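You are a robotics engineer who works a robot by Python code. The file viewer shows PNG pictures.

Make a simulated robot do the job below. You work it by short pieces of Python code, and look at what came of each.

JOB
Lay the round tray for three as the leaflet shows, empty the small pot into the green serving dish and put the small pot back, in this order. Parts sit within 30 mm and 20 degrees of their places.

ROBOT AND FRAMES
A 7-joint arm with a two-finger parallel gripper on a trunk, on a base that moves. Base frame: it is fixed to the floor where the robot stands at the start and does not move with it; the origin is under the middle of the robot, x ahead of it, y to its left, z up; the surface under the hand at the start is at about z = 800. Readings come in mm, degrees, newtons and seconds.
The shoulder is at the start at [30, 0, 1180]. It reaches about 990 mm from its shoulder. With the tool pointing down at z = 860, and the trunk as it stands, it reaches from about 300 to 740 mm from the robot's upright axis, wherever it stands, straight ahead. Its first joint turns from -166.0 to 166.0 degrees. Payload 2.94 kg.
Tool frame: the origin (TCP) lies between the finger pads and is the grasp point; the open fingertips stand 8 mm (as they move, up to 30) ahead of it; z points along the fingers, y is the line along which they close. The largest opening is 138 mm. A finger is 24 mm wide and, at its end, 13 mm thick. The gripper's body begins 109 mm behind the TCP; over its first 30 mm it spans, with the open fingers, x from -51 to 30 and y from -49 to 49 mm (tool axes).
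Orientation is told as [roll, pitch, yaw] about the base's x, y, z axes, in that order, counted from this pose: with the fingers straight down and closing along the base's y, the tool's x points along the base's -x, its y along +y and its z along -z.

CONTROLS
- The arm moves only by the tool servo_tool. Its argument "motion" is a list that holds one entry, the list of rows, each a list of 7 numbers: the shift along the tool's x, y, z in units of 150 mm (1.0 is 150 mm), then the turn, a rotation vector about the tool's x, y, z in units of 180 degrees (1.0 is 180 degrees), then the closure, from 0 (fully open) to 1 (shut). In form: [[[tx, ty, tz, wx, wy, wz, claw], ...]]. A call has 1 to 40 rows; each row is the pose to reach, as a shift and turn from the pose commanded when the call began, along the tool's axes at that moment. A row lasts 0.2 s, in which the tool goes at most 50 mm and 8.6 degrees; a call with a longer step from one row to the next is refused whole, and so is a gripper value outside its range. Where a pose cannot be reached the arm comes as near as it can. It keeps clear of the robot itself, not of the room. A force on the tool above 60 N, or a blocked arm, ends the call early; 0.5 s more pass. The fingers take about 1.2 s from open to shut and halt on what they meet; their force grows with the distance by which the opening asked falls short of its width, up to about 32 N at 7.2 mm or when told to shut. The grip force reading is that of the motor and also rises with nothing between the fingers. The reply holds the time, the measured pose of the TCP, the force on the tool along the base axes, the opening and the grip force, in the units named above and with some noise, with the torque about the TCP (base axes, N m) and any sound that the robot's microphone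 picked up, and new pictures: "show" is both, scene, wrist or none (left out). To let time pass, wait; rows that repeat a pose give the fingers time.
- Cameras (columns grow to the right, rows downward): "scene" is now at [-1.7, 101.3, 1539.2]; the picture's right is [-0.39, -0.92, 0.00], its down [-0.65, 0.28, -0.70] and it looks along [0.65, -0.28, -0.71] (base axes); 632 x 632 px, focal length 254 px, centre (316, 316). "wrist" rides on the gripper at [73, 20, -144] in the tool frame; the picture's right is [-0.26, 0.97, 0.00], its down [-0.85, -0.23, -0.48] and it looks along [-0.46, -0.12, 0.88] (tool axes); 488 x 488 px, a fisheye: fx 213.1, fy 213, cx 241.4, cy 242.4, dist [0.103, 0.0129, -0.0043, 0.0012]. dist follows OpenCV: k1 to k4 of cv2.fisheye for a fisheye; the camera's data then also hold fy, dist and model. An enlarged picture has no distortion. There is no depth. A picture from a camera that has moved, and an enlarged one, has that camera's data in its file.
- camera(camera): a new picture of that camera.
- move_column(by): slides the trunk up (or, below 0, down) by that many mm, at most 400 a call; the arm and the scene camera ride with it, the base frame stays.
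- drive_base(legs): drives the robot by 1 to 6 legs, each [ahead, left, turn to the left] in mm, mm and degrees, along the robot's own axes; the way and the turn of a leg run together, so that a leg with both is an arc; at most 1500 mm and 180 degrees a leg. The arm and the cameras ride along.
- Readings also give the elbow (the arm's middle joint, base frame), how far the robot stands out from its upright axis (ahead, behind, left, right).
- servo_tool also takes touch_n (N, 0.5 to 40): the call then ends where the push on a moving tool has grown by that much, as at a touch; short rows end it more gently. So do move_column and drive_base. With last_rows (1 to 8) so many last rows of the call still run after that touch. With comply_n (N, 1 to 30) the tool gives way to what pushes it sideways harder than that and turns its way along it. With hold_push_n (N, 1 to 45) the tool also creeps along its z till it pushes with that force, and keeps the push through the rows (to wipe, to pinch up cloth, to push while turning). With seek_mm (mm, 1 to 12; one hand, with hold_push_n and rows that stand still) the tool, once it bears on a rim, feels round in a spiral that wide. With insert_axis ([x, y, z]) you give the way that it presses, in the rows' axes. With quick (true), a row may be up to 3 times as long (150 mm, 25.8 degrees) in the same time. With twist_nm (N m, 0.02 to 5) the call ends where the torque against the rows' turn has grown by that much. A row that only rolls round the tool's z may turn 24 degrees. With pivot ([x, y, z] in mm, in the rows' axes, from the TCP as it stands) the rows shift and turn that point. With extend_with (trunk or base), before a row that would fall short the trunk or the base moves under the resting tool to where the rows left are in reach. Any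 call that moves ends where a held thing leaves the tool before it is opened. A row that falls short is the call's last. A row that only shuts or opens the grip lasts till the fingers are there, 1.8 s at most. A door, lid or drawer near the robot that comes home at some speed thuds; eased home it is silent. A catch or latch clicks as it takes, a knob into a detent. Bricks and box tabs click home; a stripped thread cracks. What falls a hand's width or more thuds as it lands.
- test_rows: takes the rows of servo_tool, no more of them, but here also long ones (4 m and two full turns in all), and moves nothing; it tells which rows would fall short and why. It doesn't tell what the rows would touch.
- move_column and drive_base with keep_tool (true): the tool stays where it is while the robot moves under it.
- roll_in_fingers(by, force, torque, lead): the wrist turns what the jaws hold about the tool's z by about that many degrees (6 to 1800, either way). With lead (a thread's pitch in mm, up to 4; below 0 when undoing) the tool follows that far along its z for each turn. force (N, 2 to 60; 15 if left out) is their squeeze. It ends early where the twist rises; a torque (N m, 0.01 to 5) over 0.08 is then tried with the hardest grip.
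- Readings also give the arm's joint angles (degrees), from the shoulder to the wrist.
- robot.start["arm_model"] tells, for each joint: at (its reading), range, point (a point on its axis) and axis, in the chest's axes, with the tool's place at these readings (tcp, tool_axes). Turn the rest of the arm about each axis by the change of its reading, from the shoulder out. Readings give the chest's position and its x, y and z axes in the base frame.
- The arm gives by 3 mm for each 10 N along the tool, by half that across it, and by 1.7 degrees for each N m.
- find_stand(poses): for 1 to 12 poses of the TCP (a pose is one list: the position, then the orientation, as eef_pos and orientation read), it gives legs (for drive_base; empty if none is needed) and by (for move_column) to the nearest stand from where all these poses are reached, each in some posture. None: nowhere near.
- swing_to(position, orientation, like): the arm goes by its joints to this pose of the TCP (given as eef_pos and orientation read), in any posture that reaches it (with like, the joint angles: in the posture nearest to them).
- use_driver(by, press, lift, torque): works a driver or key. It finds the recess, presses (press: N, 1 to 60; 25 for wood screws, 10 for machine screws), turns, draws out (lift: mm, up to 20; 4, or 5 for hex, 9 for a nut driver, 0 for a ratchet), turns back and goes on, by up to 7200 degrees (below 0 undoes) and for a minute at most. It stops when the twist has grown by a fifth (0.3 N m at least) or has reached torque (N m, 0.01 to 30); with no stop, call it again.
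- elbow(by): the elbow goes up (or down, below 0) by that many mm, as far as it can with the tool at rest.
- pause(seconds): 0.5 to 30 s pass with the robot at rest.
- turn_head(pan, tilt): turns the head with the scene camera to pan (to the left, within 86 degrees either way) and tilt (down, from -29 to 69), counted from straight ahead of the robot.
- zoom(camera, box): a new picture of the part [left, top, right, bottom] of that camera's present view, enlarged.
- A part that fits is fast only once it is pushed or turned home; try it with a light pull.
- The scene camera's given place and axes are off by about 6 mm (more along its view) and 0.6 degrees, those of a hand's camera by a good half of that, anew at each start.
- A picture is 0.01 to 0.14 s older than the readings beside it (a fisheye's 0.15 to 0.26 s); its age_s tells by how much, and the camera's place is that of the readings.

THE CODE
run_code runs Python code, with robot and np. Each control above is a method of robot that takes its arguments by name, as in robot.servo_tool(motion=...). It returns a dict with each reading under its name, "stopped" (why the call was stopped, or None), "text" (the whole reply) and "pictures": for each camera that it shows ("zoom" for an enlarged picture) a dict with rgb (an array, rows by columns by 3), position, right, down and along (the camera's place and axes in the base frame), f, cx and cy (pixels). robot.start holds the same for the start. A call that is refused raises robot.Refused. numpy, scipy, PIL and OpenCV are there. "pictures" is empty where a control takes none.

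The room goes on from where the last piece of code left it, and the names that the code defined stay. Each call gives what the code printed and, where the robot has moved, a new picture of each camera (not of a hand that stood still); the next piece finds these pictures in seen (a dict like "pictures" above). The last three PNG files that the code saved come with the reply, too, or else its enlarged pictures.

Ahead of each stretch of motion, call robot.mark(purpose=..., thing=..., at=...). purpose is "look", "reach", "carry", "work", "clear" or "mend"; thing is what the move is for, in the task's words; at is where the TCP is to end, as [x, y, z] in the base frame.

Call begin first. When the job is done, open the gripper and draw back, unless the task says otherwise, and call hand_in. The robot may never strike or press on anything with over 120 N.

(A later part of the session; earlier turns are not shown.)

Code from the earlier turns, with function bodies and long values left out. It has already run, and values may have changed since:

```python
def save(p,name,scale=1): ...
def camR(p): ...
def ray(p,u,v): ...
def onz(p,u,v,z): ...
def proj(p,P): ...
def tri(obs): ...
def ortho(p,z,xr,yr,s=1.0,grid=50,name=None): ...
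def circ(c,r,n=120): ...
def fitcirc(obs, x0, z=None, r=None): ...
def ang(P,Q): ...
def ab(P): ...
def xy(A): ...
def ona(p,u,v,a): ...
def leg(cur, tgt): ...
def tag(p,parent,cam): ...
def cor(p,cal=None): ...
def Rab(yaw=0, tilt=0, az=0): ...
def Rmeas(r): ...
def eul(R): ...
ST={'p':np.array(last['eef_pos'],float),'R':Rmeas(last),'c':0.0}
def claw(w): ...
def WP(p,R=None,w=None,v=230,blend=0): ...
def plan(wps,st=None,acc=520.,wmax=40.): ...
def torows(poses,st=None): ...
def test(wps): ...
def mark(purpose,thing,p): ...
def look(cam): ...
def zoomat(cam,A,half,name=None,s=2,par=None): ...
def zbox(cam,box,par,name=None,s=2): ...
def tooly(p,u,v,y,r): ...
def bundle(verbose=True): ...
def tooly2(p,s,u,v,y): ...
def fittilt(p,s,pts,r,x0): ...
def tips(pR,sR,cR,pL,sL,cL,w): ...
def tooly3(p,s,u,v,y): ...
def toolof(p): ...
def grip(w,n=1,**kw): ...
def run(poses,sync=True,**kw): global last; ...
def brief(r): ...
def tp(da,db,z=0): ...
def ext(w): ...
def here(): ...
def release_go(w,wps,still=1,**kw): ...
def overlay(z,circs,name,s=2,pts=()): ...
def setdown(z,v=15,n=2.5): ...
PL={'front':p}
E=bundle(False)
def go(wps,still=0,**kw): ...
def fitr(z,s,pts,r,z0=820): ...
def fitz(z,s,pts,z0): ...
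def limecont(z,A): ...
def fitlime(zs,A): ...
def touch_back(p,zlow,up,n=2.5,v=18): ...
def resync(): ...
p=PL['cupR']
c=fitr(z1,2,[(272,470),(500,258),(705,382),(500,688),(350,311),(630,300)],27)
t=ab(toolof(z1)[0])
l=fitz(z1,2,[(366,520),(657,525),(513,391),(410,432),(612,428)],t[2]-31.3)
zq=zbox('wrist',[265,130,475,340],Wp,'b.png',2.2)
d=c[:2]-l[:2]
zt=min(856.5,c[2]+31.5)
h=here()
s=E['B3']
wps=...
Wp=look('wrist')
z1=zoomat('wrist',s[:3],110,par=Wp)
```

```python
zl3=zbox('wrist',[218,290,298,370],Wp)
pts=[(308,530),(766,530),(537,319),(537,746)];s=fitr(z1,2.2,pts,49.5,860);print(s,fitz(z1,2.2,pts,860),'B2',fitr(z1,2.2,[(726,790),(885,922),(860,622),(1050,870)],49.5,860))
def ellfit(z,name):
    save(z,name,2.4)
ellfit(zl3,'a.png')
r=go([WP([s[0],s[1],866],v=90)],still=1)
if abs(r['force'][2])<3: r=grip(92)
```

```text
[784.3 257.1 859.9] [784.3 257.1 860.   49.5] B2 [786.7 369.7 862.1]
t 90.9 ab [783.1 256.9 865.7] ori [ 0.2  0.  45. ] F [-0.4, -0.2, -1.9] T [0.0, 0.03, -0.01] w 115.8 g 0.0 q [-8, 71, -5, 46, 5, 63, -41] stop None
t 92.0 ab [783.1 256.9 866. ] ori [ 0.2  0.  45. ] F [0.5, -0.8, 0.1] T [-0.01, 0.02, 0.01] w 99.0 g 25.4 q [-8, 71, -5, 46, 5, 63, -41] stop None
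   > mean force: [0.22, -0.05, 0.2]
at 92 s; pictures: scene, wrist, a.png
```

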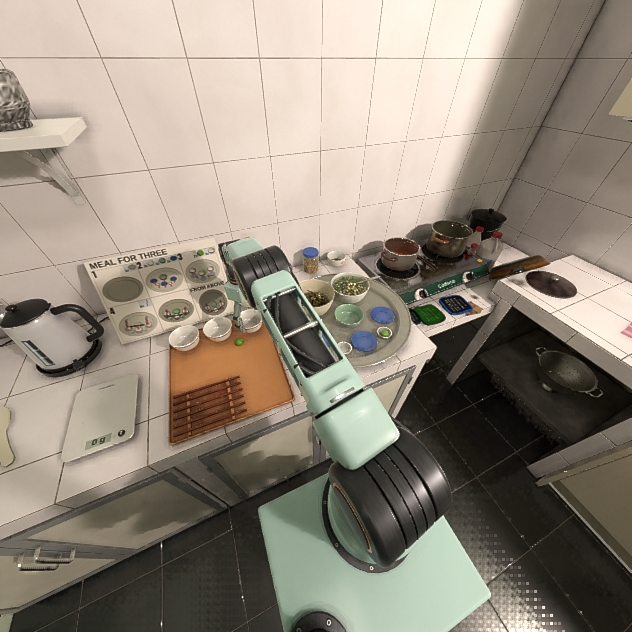

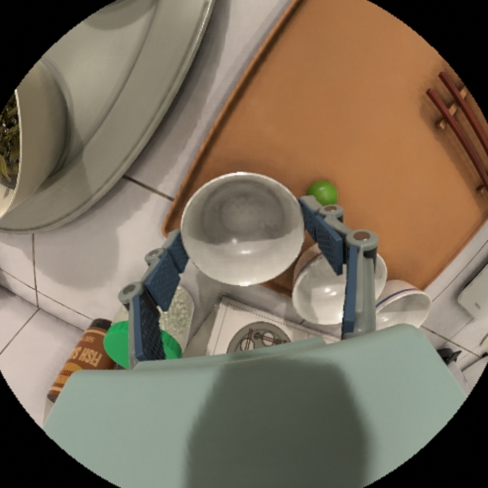

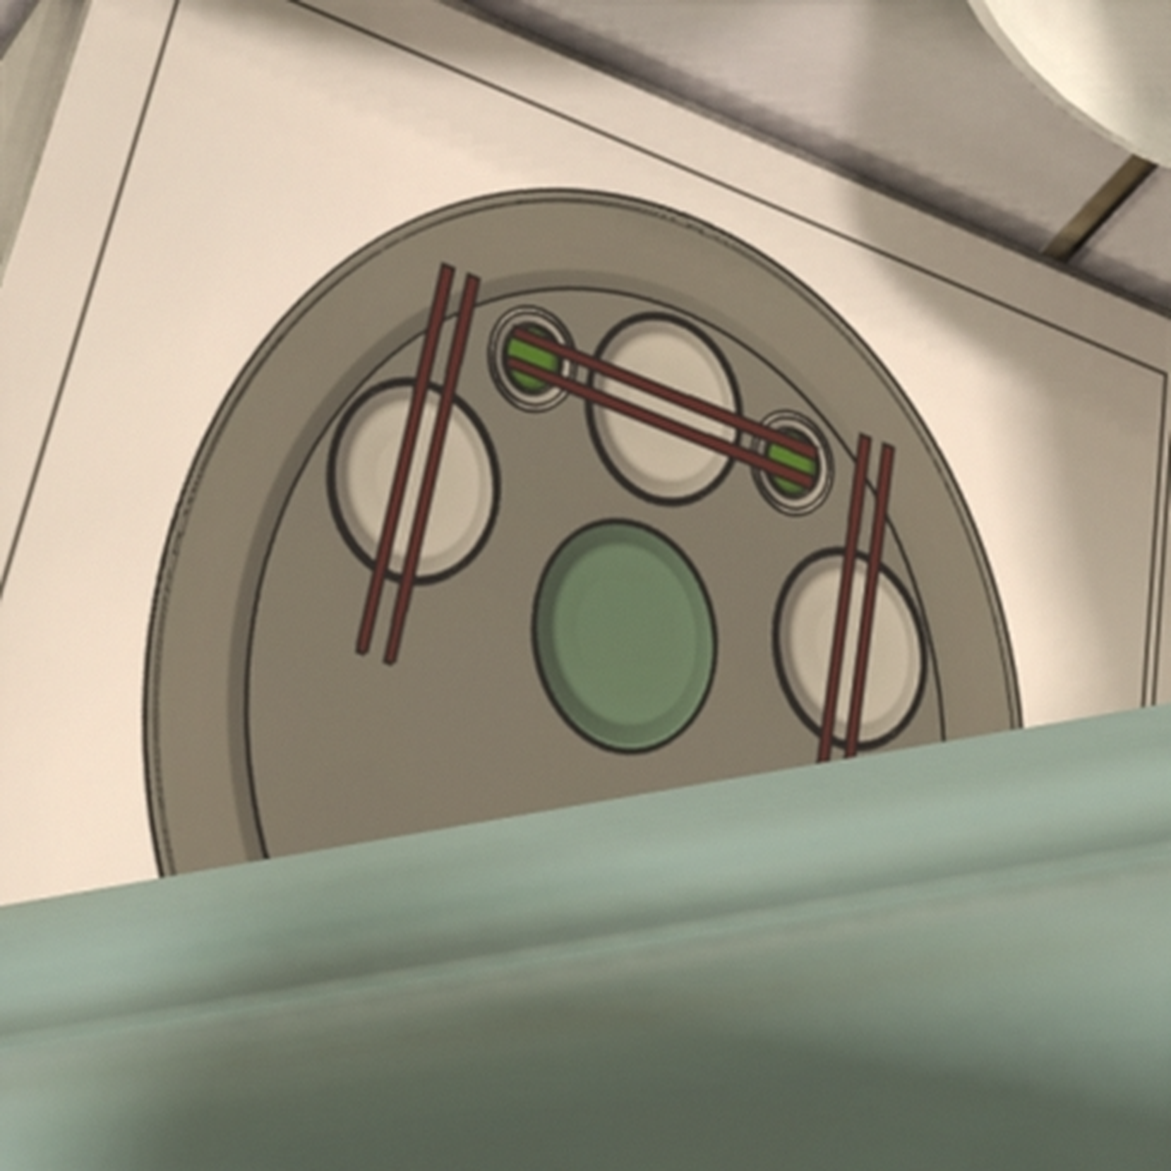

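```python
h=here();p=PL['right']
mark('carry','rice bowl',[p[0],p[1],870])
r=go([WP([h[0]-5,h[1],930],v=150,blend=35),WP([612,60,935],Rab(43),blend=110),WP([p[0],p[1],933],Rab(40),blend=25),WP([p[0],p[1],886],v=100)],still=2)
Wp=look('wrist');z1=zoomat('wrist',[p[0],p[1],850],110,par=Wp);t=ab(toolof(Wp)[0]);overlay(z1,[np.r_[p[:2],818.5,47.7],np.r_[t[:2],t[2]-6,49.5]],'a.png',2.2)
```

```text
t 96.2 ab [ 633.2 -237.6  888. ] ori [-0.2  0.4 39.8] F [-0.3, -0.1, -1.6] T [0.03, 0.02, -0.02] w 99.0 g 25.2 q [36, 68, -7, 48, 7, 64, -82] stop None
   > mean force: [0.2, 0.05, -1.47]
   dev [-1.6  2.7  2. ] [-0.3  0.3 -0.2]
at 96 s; pictures: scene, wrist, a.png
```

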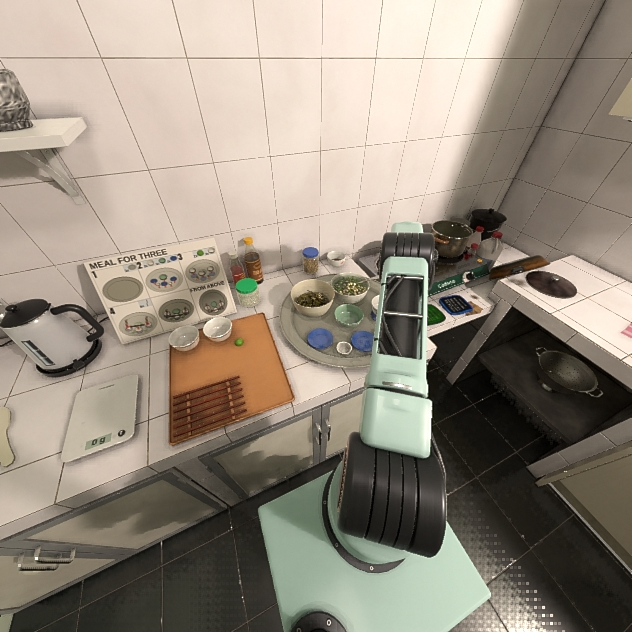

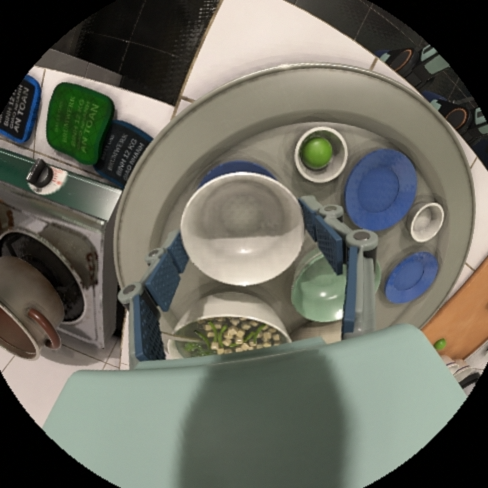

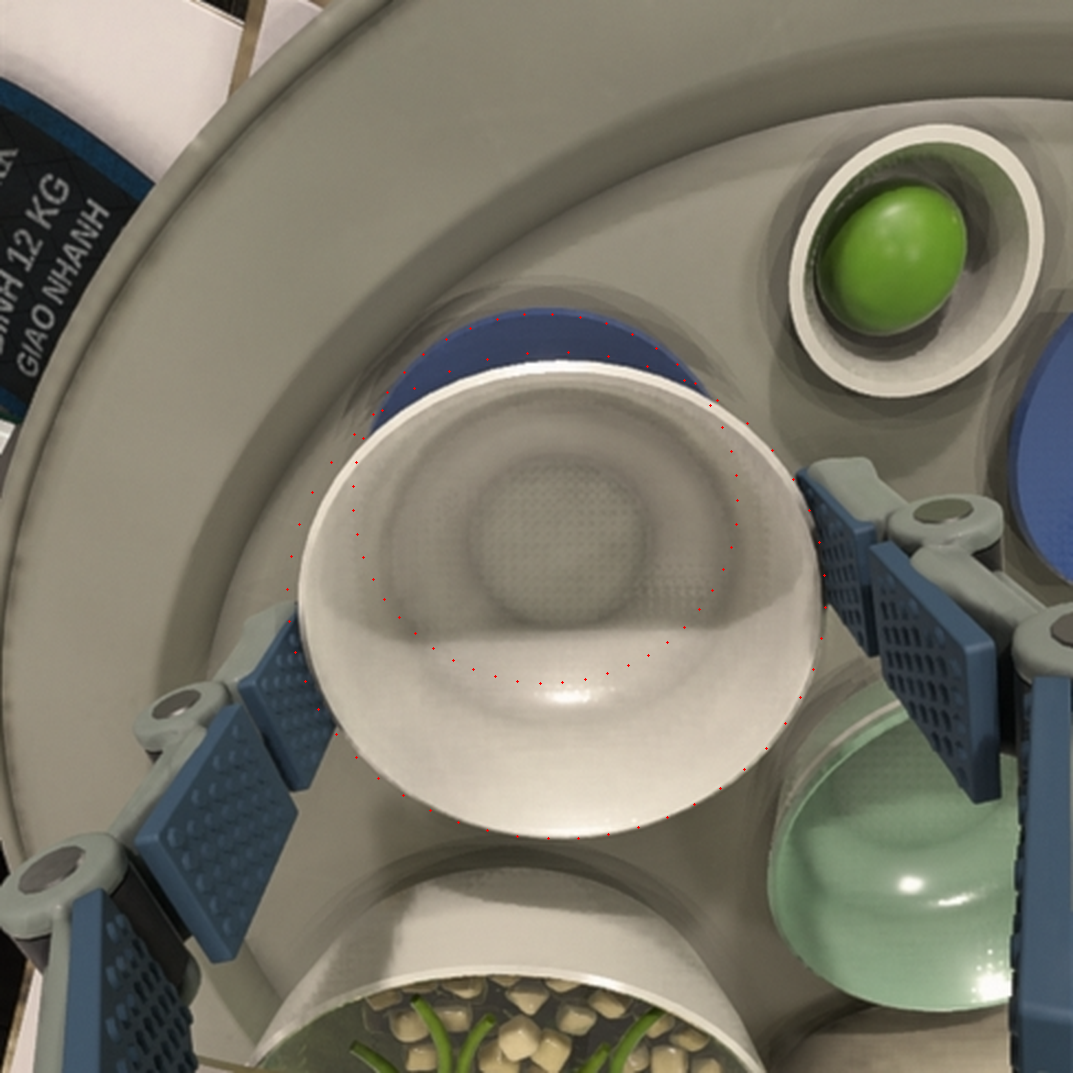

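```python
b=fitr(z1,2.2,[(298,595),(823,595),(560,359),(560,838),(380,420),(740,420)],49.5,880);print(b,t,here())
zpot1=zbox('wrist',[0,200,180,380],Wp)
p=PL['right']+[-0.3,0,0];off=b[:2]-t[:2];print(off)
r=go([WP([p[0]-off[0],p[1]-off[1],876],v=40),WP([p[0]-off[0],p[1]-off[1],862],v=15)],touch_n=3)
```

```text
[ 634.5 -236.7  879.9] [ 633.35527205 -237.96676757  888.15436474] [ 634.16569456 -239.21702926  886.8       ]
[1.14472795 1.26676757]
t 98.2 ab [ 634.4 -241.5  867.1] ori [-0.2  0.4 39.8] F [-0.6, -0.7, 0.6] T [0.05, 0.0, -0.04] w 99.0 g 25.3 q [36, 70, -7, 47, 7, 63, -82] stop stopped in row 7: the force on the tool changed by as much as was asked; the commanded pose now lies on the row's line, as far along as the tool got
   > stopped in row 7: the force on the tool changed by as much as was asked; the commanded pose now lies on the row's line, as far along as the tool got
at 98 s; pictures: scene, wrist, 174_zoom.png
```

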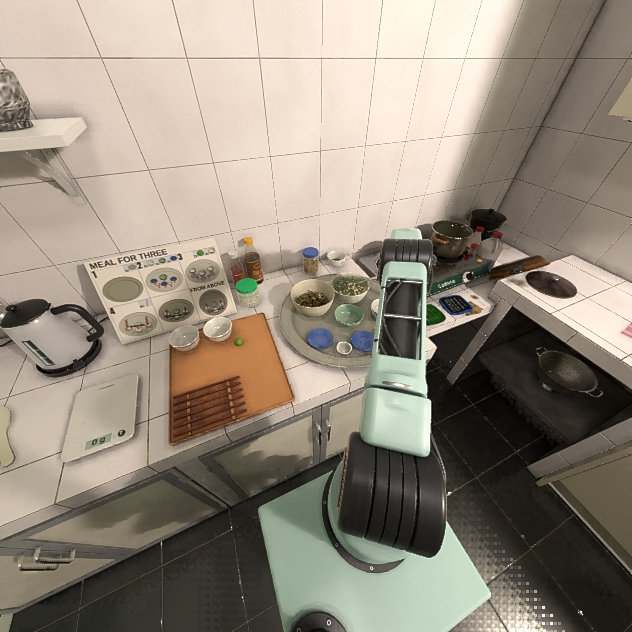

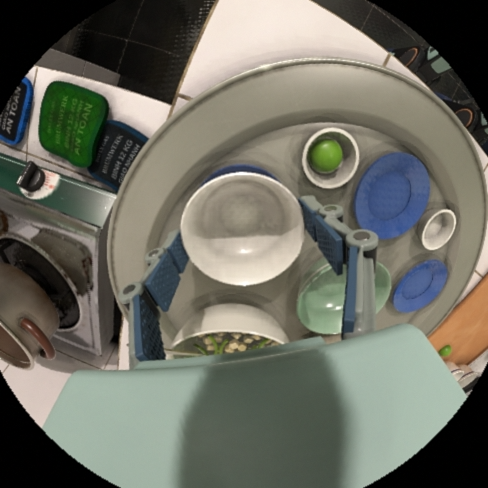

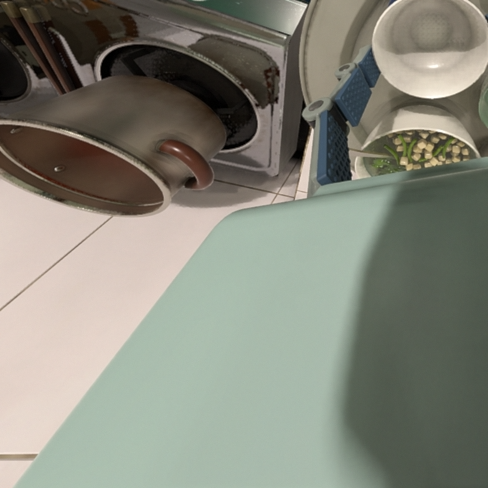

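```python
mark('clear','rice bowl',here());r=grip(113)
Wp=look('wrist');zbR=zoomat('wrist',[635,-240,860],80,'a.png',2,Wp)
h=here();s=np.array([787.5,371,860]);RB2=Rab(45,8,45)
wps=[WP([h[0],h[1],930],v=170,blend=35),WP([660,130,935],Rab(43,4,45),w=116,blend=120),WP([s[0],s[1],930],RB2,blend=22),WP([s[0],s[1],897],v=100)]
test(wps+[WP([s[0],s[1],866])])
mark('reach','rice bowl',[s[0],s[1],866])
r=go(wps,still=2)
Wp=look('wrist');z1=zoomat('wrist',s[:3],110,par=Wp);overlay(z1,[E[k] for k in ('B1','B2')],'b.png',2.2)
```

```text
t 98.7 ab [ 634.4 -241.5  867. ] ori [-0.2  0.4 39.8] F [0.1, -0.3, -1.0] T [-0.01, 0.01, 0.01] w 113.2 g 0.1 q [36, 70, -7, 47, 7, 63, -82] stop None
   > mean force: [-0.25, -0.12, 0.25]
21 every row is in reach
t 103.0 ab [783.2 368.9 897.8] ori [-0.1 -8.2 45. ] F [0.5, 0.4, -0.4] T [-0.02, -0.01, -0.01] w 116.3 g 0.1 q [-14, 65, -2, 54, 8, 55, -35] stop None
   > mean force: [0.23, -0.02, 0.01]
   dev [-4.3 -2.1  0.8] [-0.  -0.2 -0. ]
at 103 s; pictures: scene, wrist, a.png, b.png
```

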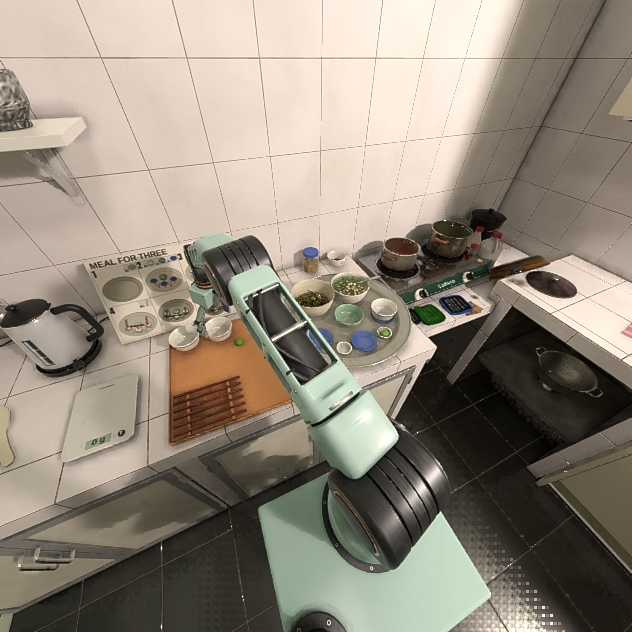

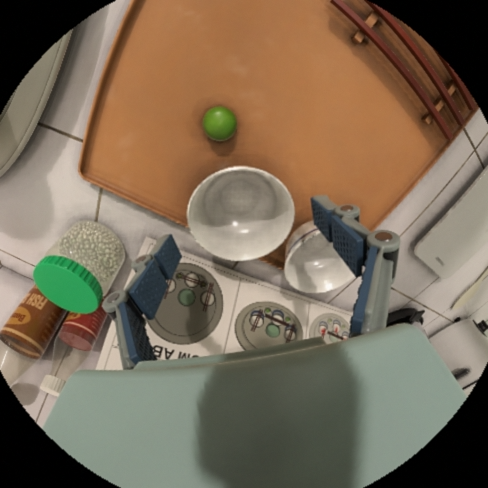

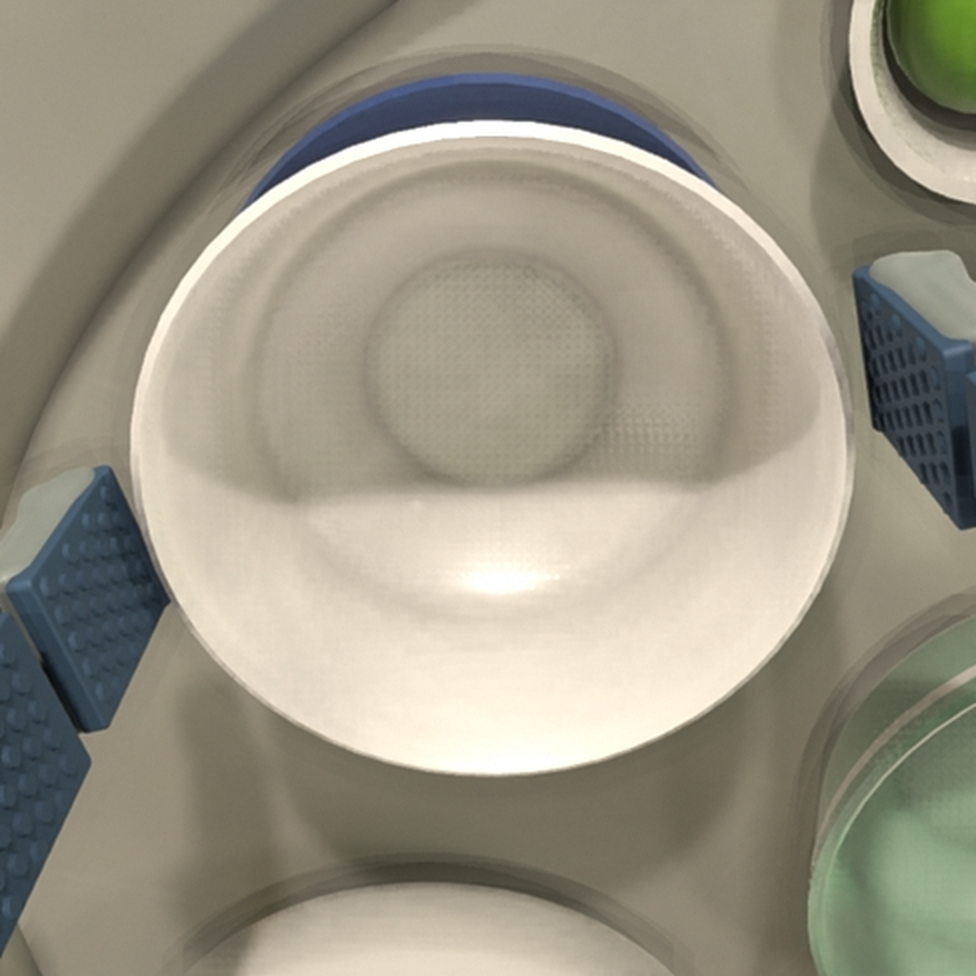

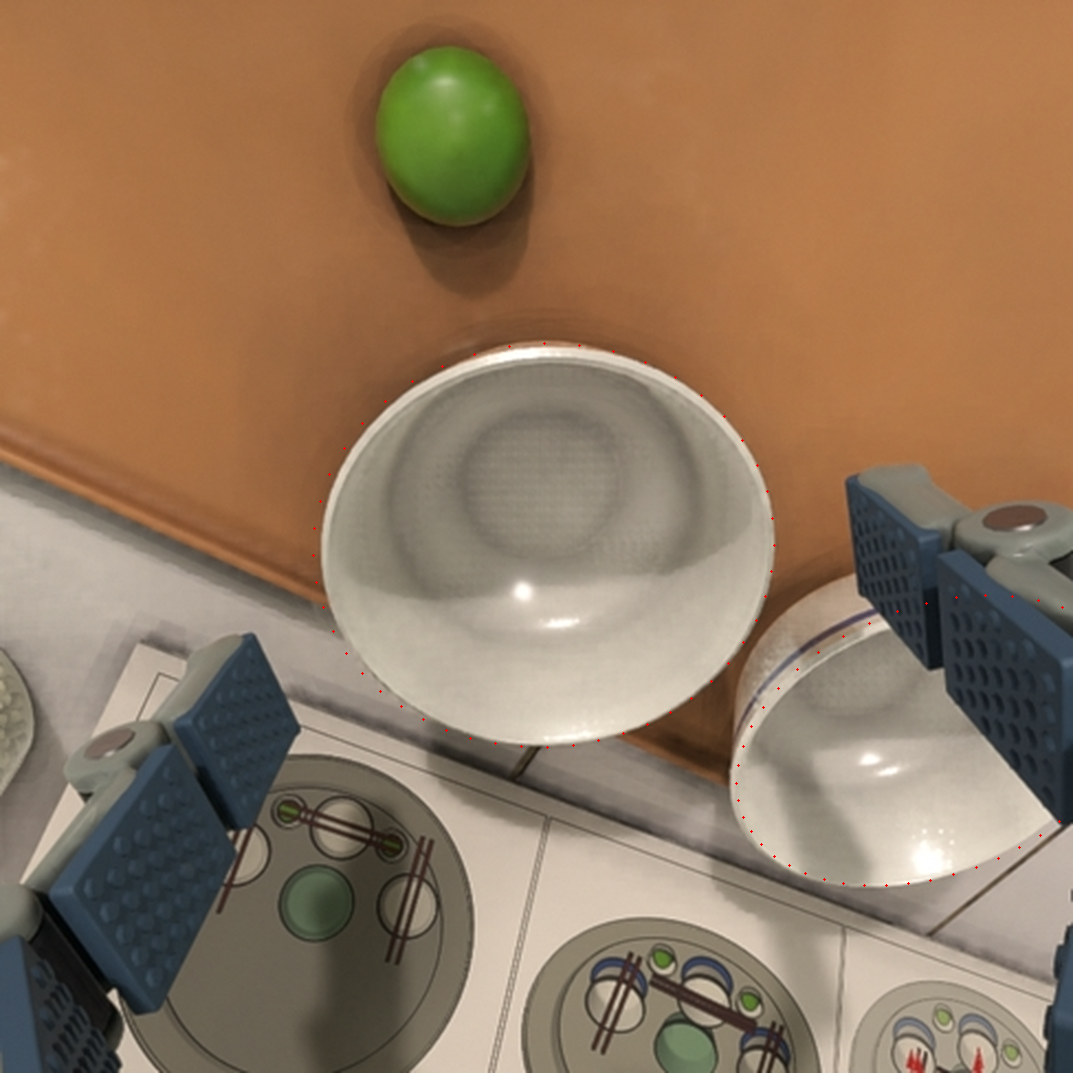

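```python
print('bowl R',fittilt(zbR,2,[(130,450),(855,450),(492,119),(500,776),(245,209),(722,196),(240,683),(760,672)],49.5,np.r_[xy([635,-240,860]),0,0]))
zl4=zbox('wrist',[135,255,235,355],Wp);zl5=zbox('wrist',[225,290,315,380],Wp,'b.png',2)
pts=[(321,548),(775,548),(548,345),(545,746)];s=fitr(z1,2.2,pts,49.5,860);t=ab(toolof(z1)[0]);print(s,t,here())
B1=fitr(z1,2.2,[(729,775),(875,887),(885,618),(1050,832),(790,667)],49.5,860);print('B1',B1)
print('L2',fitz(z1,2.2,[(376,132),(530,140),(450,46),(457,226)],808))
def sync_to(t,g=0.7): ST['p']=ST['p']+g*(xy(t)-ST['p'])
sync_to(t,0.5)
r=go([WP([s[0]-0.5,s[1]-0.5,866],v=90)],still=1)
if abs(r['force'][2])<3: r=grip(92.5)
```

```text
bowl R (array([ 634.1, -240.3,  861.4]), array([ 0.003, -0.017,  1.   ]), np.float64(0.09))
[788.7 373.4 859.8] [783.90897563 368.99611189 898.11454498] [785.78092235 370.15181764 897.32      ]
B1 [787.6 482.  866.1]
L2 [730.6 319.1 808.   16.4]
t 104.2 ab [789.  372.8 865.5] ori [-0.1 -8.2 45. ] F [0.2, 0.4, 0.3] T [0.04, -0.02, 0.01] w 116.3 g 0.1 q [-15, 69, -2, 50, 7, 54, -35] stop None
t 105.3 ab [789.  372.8 865.7] ori [-0.1 -8.3 44.8] F [-0.8, 0.1, 0.1] T [0.0, -0.03, 0.02] w 99.3 g 24.9 q [-15, 69, -2, 50, 7, 54, -35] stop None
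   > mean force: [0.31, -0.03, 0.12]
at 105 s; pictures: scene, wrist, b.png
```

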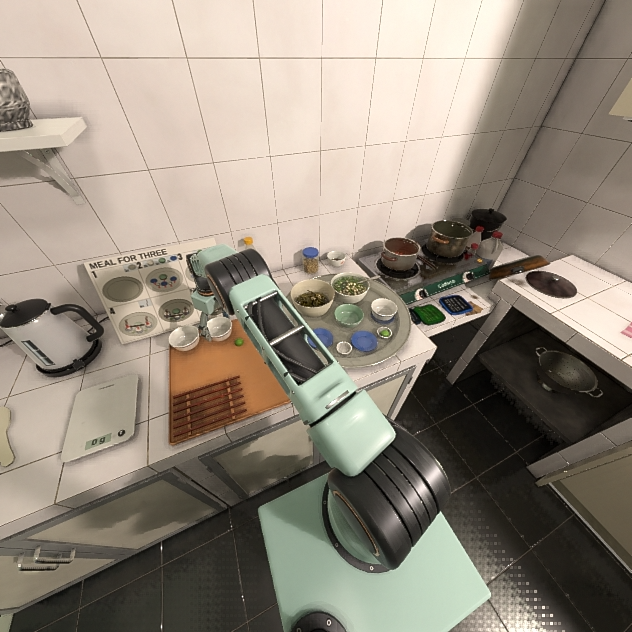

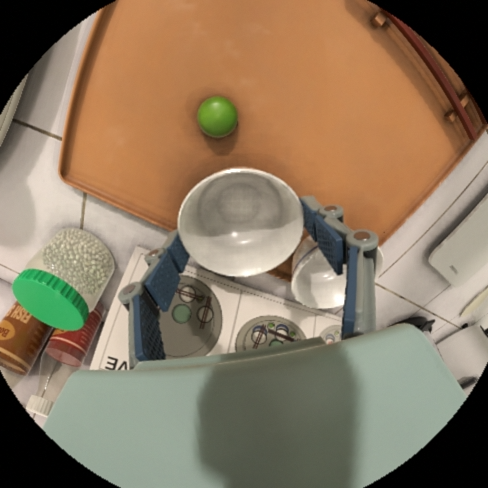

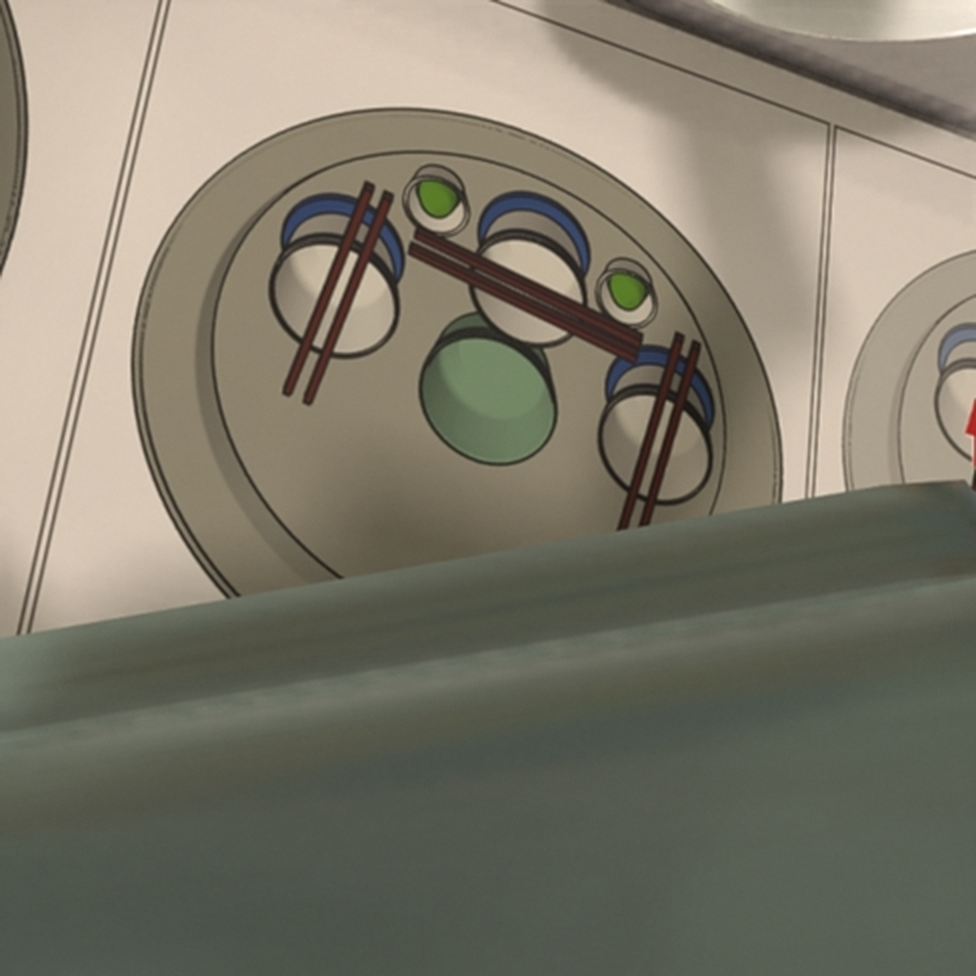

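```python
h=here();p=PL['front']
mark('carry','rice bowl',[p[0],p[1],868])
r=go([WP([h[0]-6,h[1]-4,922],v=150,blend=35),WP([590,70,922],Rab(28,8,28),blend=110),WP([p[0],p[1],918],Rab(20,8,20),blend=22),WP([p[0],p[1],886],v=100)],still=2)
Wp=look('wrist');z1=zoomat('wrist',[p[0],p[1],850],110,par=Wp);t=ab(toolof(Wp)[0]);overlay(z1,[np.r_[p[:2],818.5,47.7],np.r_[t[:2],t[2]-6,49.5]],'a.png',2.2)
```

```text
t 109.2 ab [ 552.1 -103.1  888. ] ori [ 0.  -7.9 20. ] F [-0.5, 0.3, -0.9] T [-0.03, -0.02, 0.02] w 99.3 g 24.7 q [34, 44, -4, 100, 17, 33, -71] stop None
   > mean force: [-0.06, -0.46, -1.44]
   dev [2.4 0.6 2. ] [ 0.   0.1 -0. ]
at 109 s; pictures: scene, wrist, a.png
```

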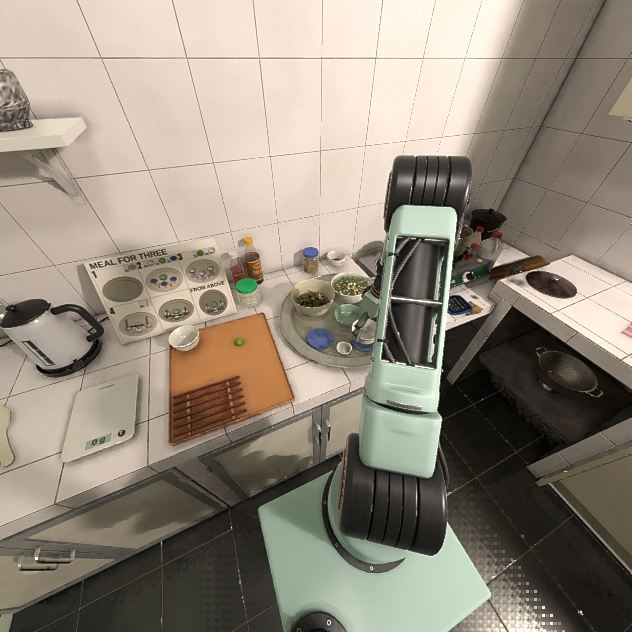

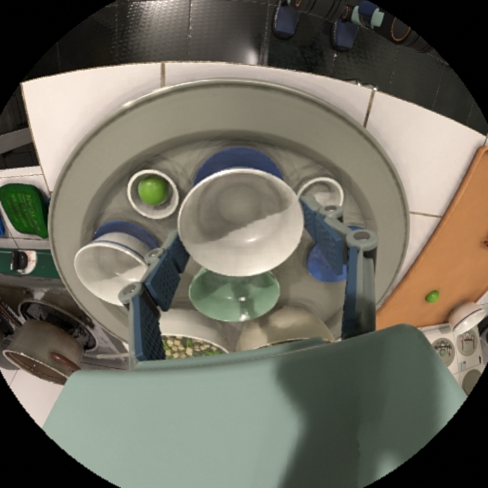

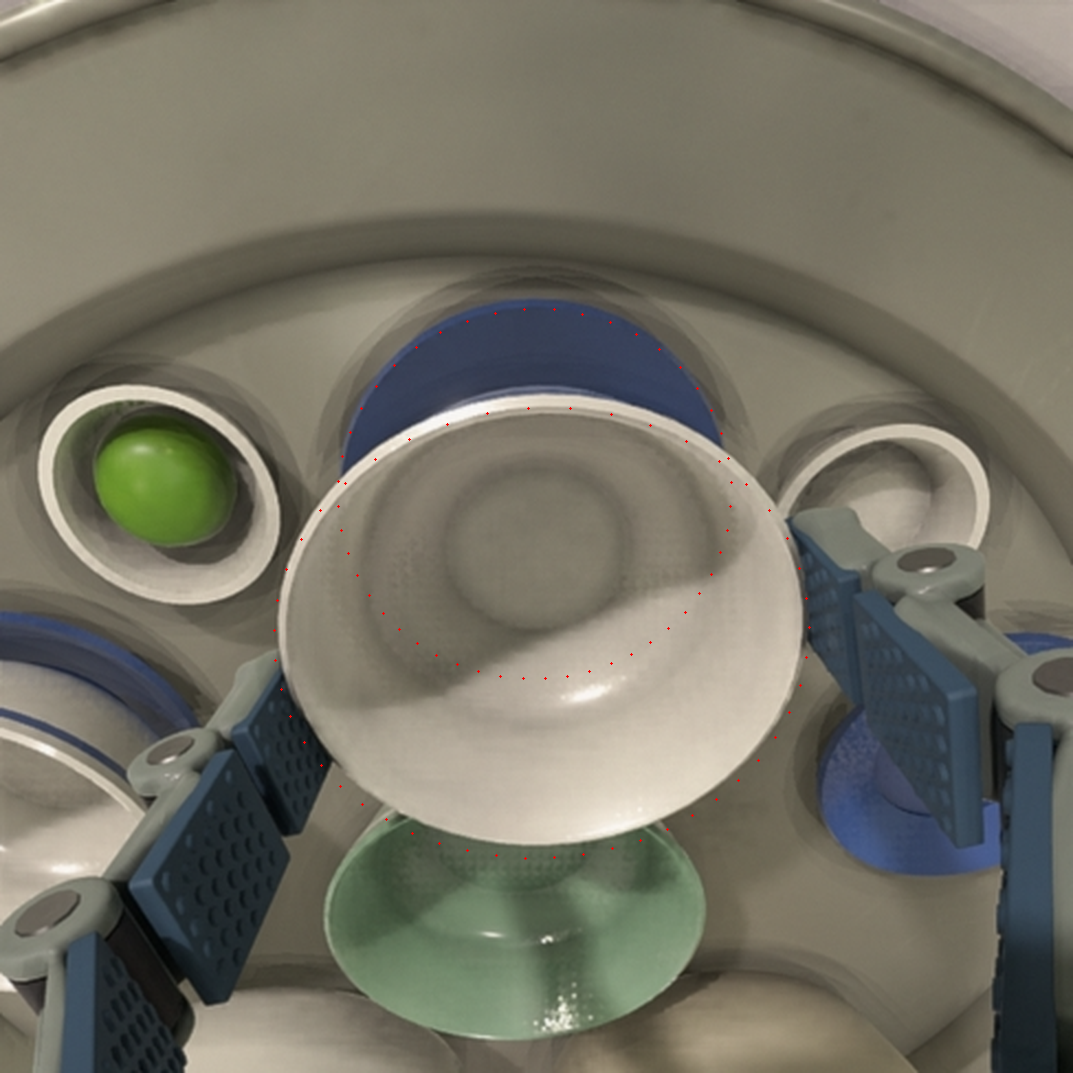

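```python
b=fitr(z1,2.2,[(278,620),(806,620),(545,393),(540,845),(370,457),(715,450)],49.5,880);print(b,t,here())
sc=fitz(z1,2.2,[(341,470),(535,298),(723,447),(400,355),(670,348)],817.5);print('saucer',sc,fitr(z1,2.2,[(341,470),(535,298),(723,447),(400,355),(670,348)],47.7))
print('cupL',fitr(z1,2.2,[(790,492),(905,423),(991,505),(845,440),(965,448)],27))
p=np.array([548.8,-103.9]);off=b[:2]-t[:2];print(off);sync_to(t,0.5)
r=go([WP([p[0]-off[0],p[1]-off[1],875],v=40),WP([p[0]-off[0],p[1]-off[1],861],v=15)],touch_n=3)
```

```text
[ 551.8 -103.8  878.7] [ 552.45360164 -104.06794974  887.84660181] [ 550.66704288 -103.46278907  886.8       ]
saucer [ 546.9 -103.8  817.5   46.6] [ 548.9 -103.5  813. ]
cupL [547.8 -17.4 819.1]
[-0.65360164  0.26794974]
t 111.0 ab [ 549.3 -104.2  868.2] ori [-0.1 -7.9 20. ] F [-0.6, 0.0, 0.0] T [0.01, 0.0, 0.01] w 99.3 g 24.7 q [34, 46, -3, 100, 18, 31, -72] stop stopped in row 6: the force on the tool changed by as much as was asked; the commanded pose now lies on the row's line, as far along as the tool got
   > stopped in row 6: the force on the tool changed by as much as was asked; the commanded pose now lies on the row's line, as far along as the tool got
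at 111 s; pictures: scene, wrist
```

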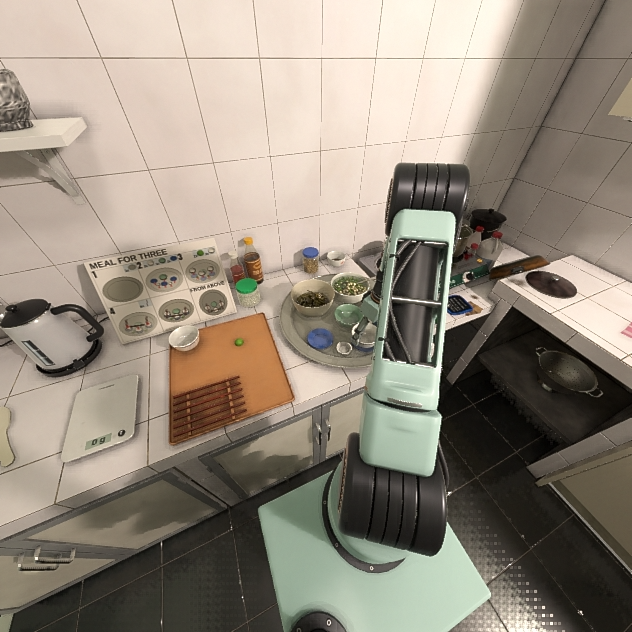

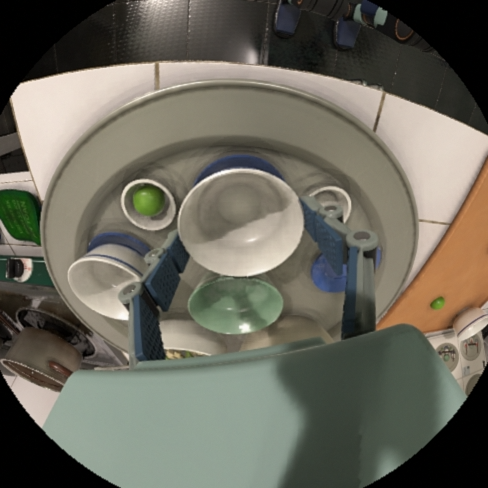

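```python
mark('clear','rice bowl',here());r=grip(113)
Wp=look('wrist');zbF=zoomat('wrist',[549,-104,860],80,'a.png',2,Wp)
h=here();s=np.array([730,318.5,809])
mark('reach','lime half',[s[0],s[1],836])
r=go([WP([h[0],h[1],922],v=170,blend=35),WP([620,100,922],Rab(38,4,38),w=46,blend=100),WP([s[0],s[1],895],Rab(55),blend=30),WP([s[0],s[1],852],v=100)],still=2)
Wp=look('wrist');z1=zoomat('wrist',s[:3],70,par=Wp);overlay(z1,[np.r_[s[:2],804.7,16.7]],'b.png',2,[s]);t=ab(toolof(Wp)[0])
```

```text
t 111.7 ab [ 549.5 -105.8  868. ] ori [-0.1 -7.9 20. ] F [-0.4, 0.2, 0.7] T [0.0, -0.04, -0.01] w 113.2 g 0.1 q [34, 46, -3, 100, 17, 31, -71] stop None
   > mean force: [-0.01, -0.11, 0.44]
   dev [ 0.2 -1.6 -0.2] [-0.1  0.1 -0. ]
t 115.3 ab [727.6 322.  852.1] ori [ 0.1  0.  55.3] F [0.7, -0.3, -0.3] T [0.02, 0.03, -0.02] w 45.4 g 0.1 q [-13, 63, -2, 65, 2, 52, -44] stop None
   > mean force: [0.32, 0.03, 0.15]
   dev [-2.4  3.5  0.1] [0.1 0.1 0.3]
at 115 s; pictures: scene, wrist, a.png, b.png
```

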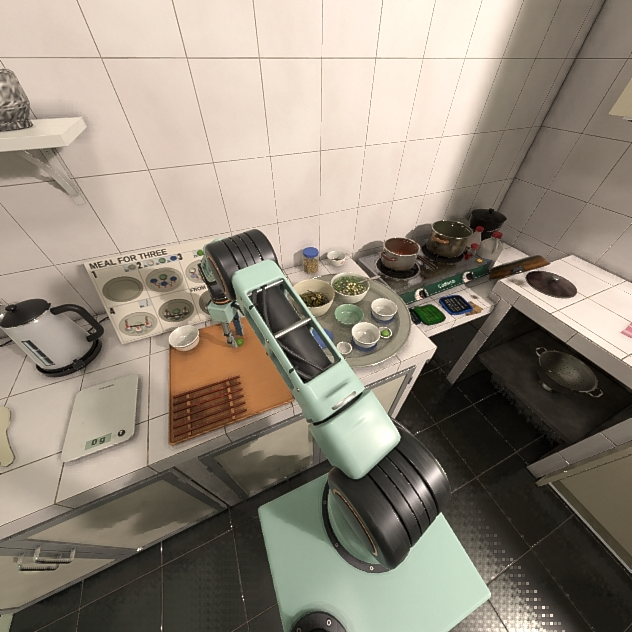

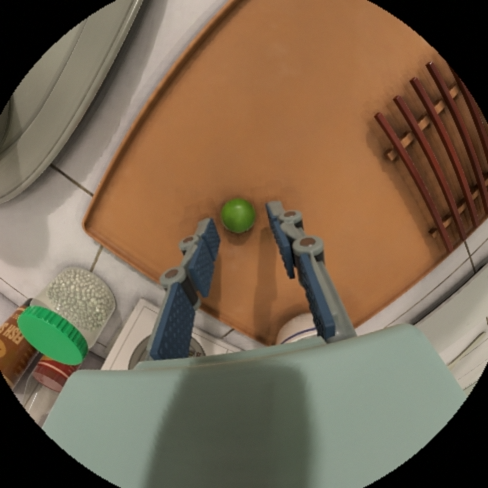

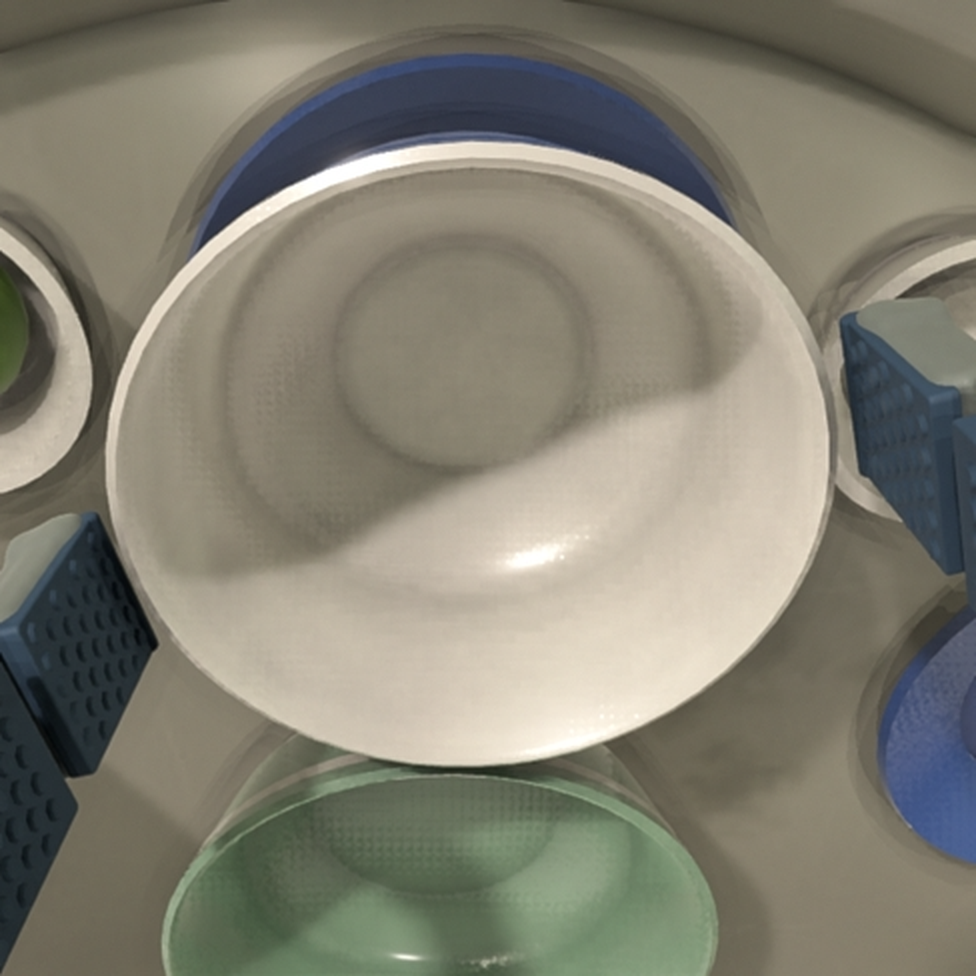

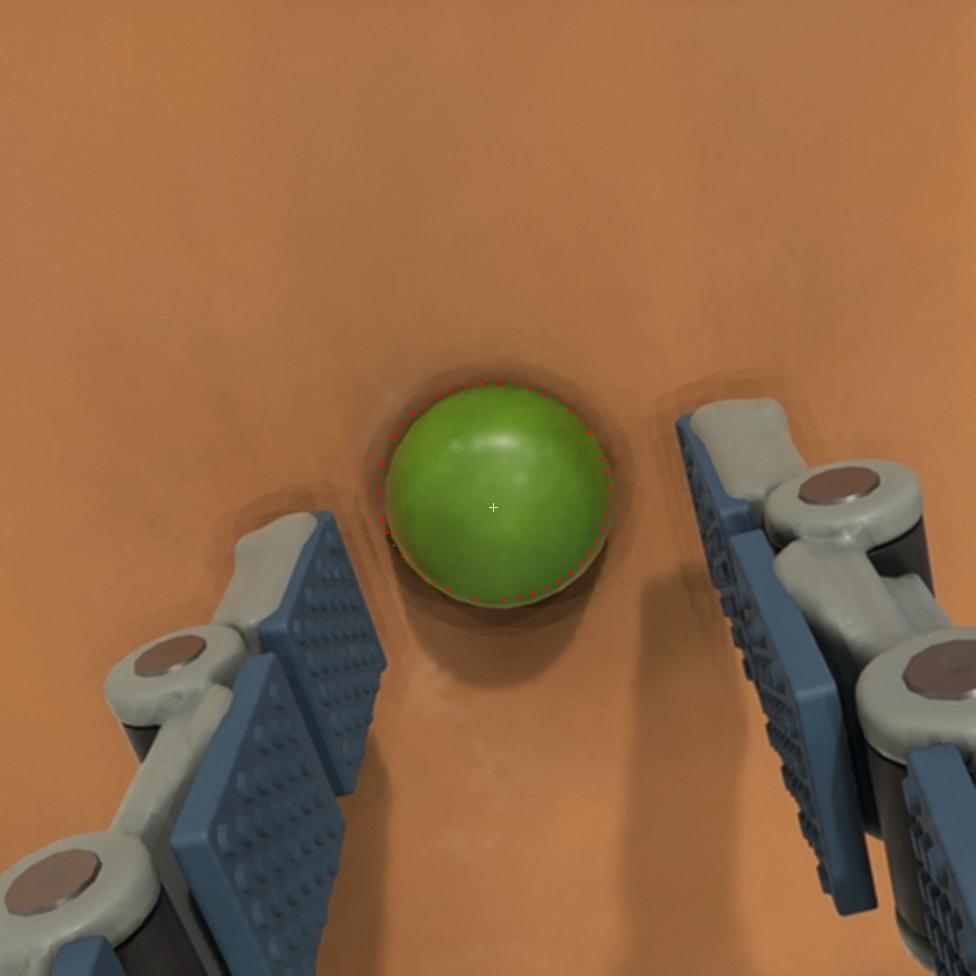

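```python
print('bowl F',fittilt(zbF,2,[(105,460),(836,455),(475,141),(470,767),(189,258),(737,232),(210,690),(740,664)],49.5,np.r_[xy([549,-104,860]),0,0]))
s=fitz(z1,2,[(384,498),(614,498),(500,383),(416,418),(584,415)],804.7);print(s,t,here());sync_to(t,0.5)
r=touch_back([s[0],s[1]],830,1.5);resync()
if 833<r['eef_pos'][2]<838.5:
    r=grip(27)
    if 30<r['width']<35:
        h=here();p=np.array([547.7,-19.0])
        mark('carry','lime half',[p[0],p[1],854])
        r=go([WP([h[0],h[1],890],v=130,blend=30),WP([p[0],p[1]+4,890],Rab(82),blend=22),WP([p[0],p[1],862],v=80)],still=2)
        Wp=look('wrist');z1=zoomat('wrist',[p[0],p[1],824],60,par=Wp);overlay(z1,[np.r_[p[:2],821.5,27]],'a.png',2);t=ab(toolof(Wp)[0])
```

```text
bowl F (array([ 549.2, -105.6,  861.8]), array([-0.002,  0.016,  1.   ]), np.float64(0.38))
[729.3 319.2 804.7  16.7] [727.98253992 321.66817989 851.7464588 ] [729.05586629 319.89560046 852.04      ]
t 117.1 ab [729.4 318.  834.5] ori [ 0.1  0.  55.3] F [-0.2, -0.2, -0.4] T [-0.01, 0.03, -0.04] w 45.4 g 0.0 q [-13, 65, -2, 64, 2, 51, -45] stop stopped in row 6: the force on the tool changed by as much as was asked; the commanded pose now lies on the row's line, as far along as the tool got
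   > stopped in row 6: the force on the tool changed by as much as was asked; the commanded pose now lies on the row's line, as far along as the tool got
t 117.7 ab [729.3 319.6 835. ] ori [ 0.1 -0.1 55.3] F [0.3, 0.2, 1.6] T [0.0, -0.01, -0.03] w 32.8 g 15.2 q [-13, 65, -2, 64, 2, 51, -45] stop None
   > mean force: [0.1, 0.11, 0.89]
   dev [-0.1  1.7  0.5] [ 0.1 -0.1  0.2]
t 120.9 ab [548.8 -18.9 862.2] ori [ 0.2  0.2 81.9] F [0.1, -0.5, 0.1] T [0.01, 0.0, -0.01] w 32.8 g 19.4 q [29, 44, 5, 104, -7, 32, -102] stop None
   > mean force: [-0.17, 0.14, -0.38]
at 121 s; pictures: scene, wrist, a.png
```

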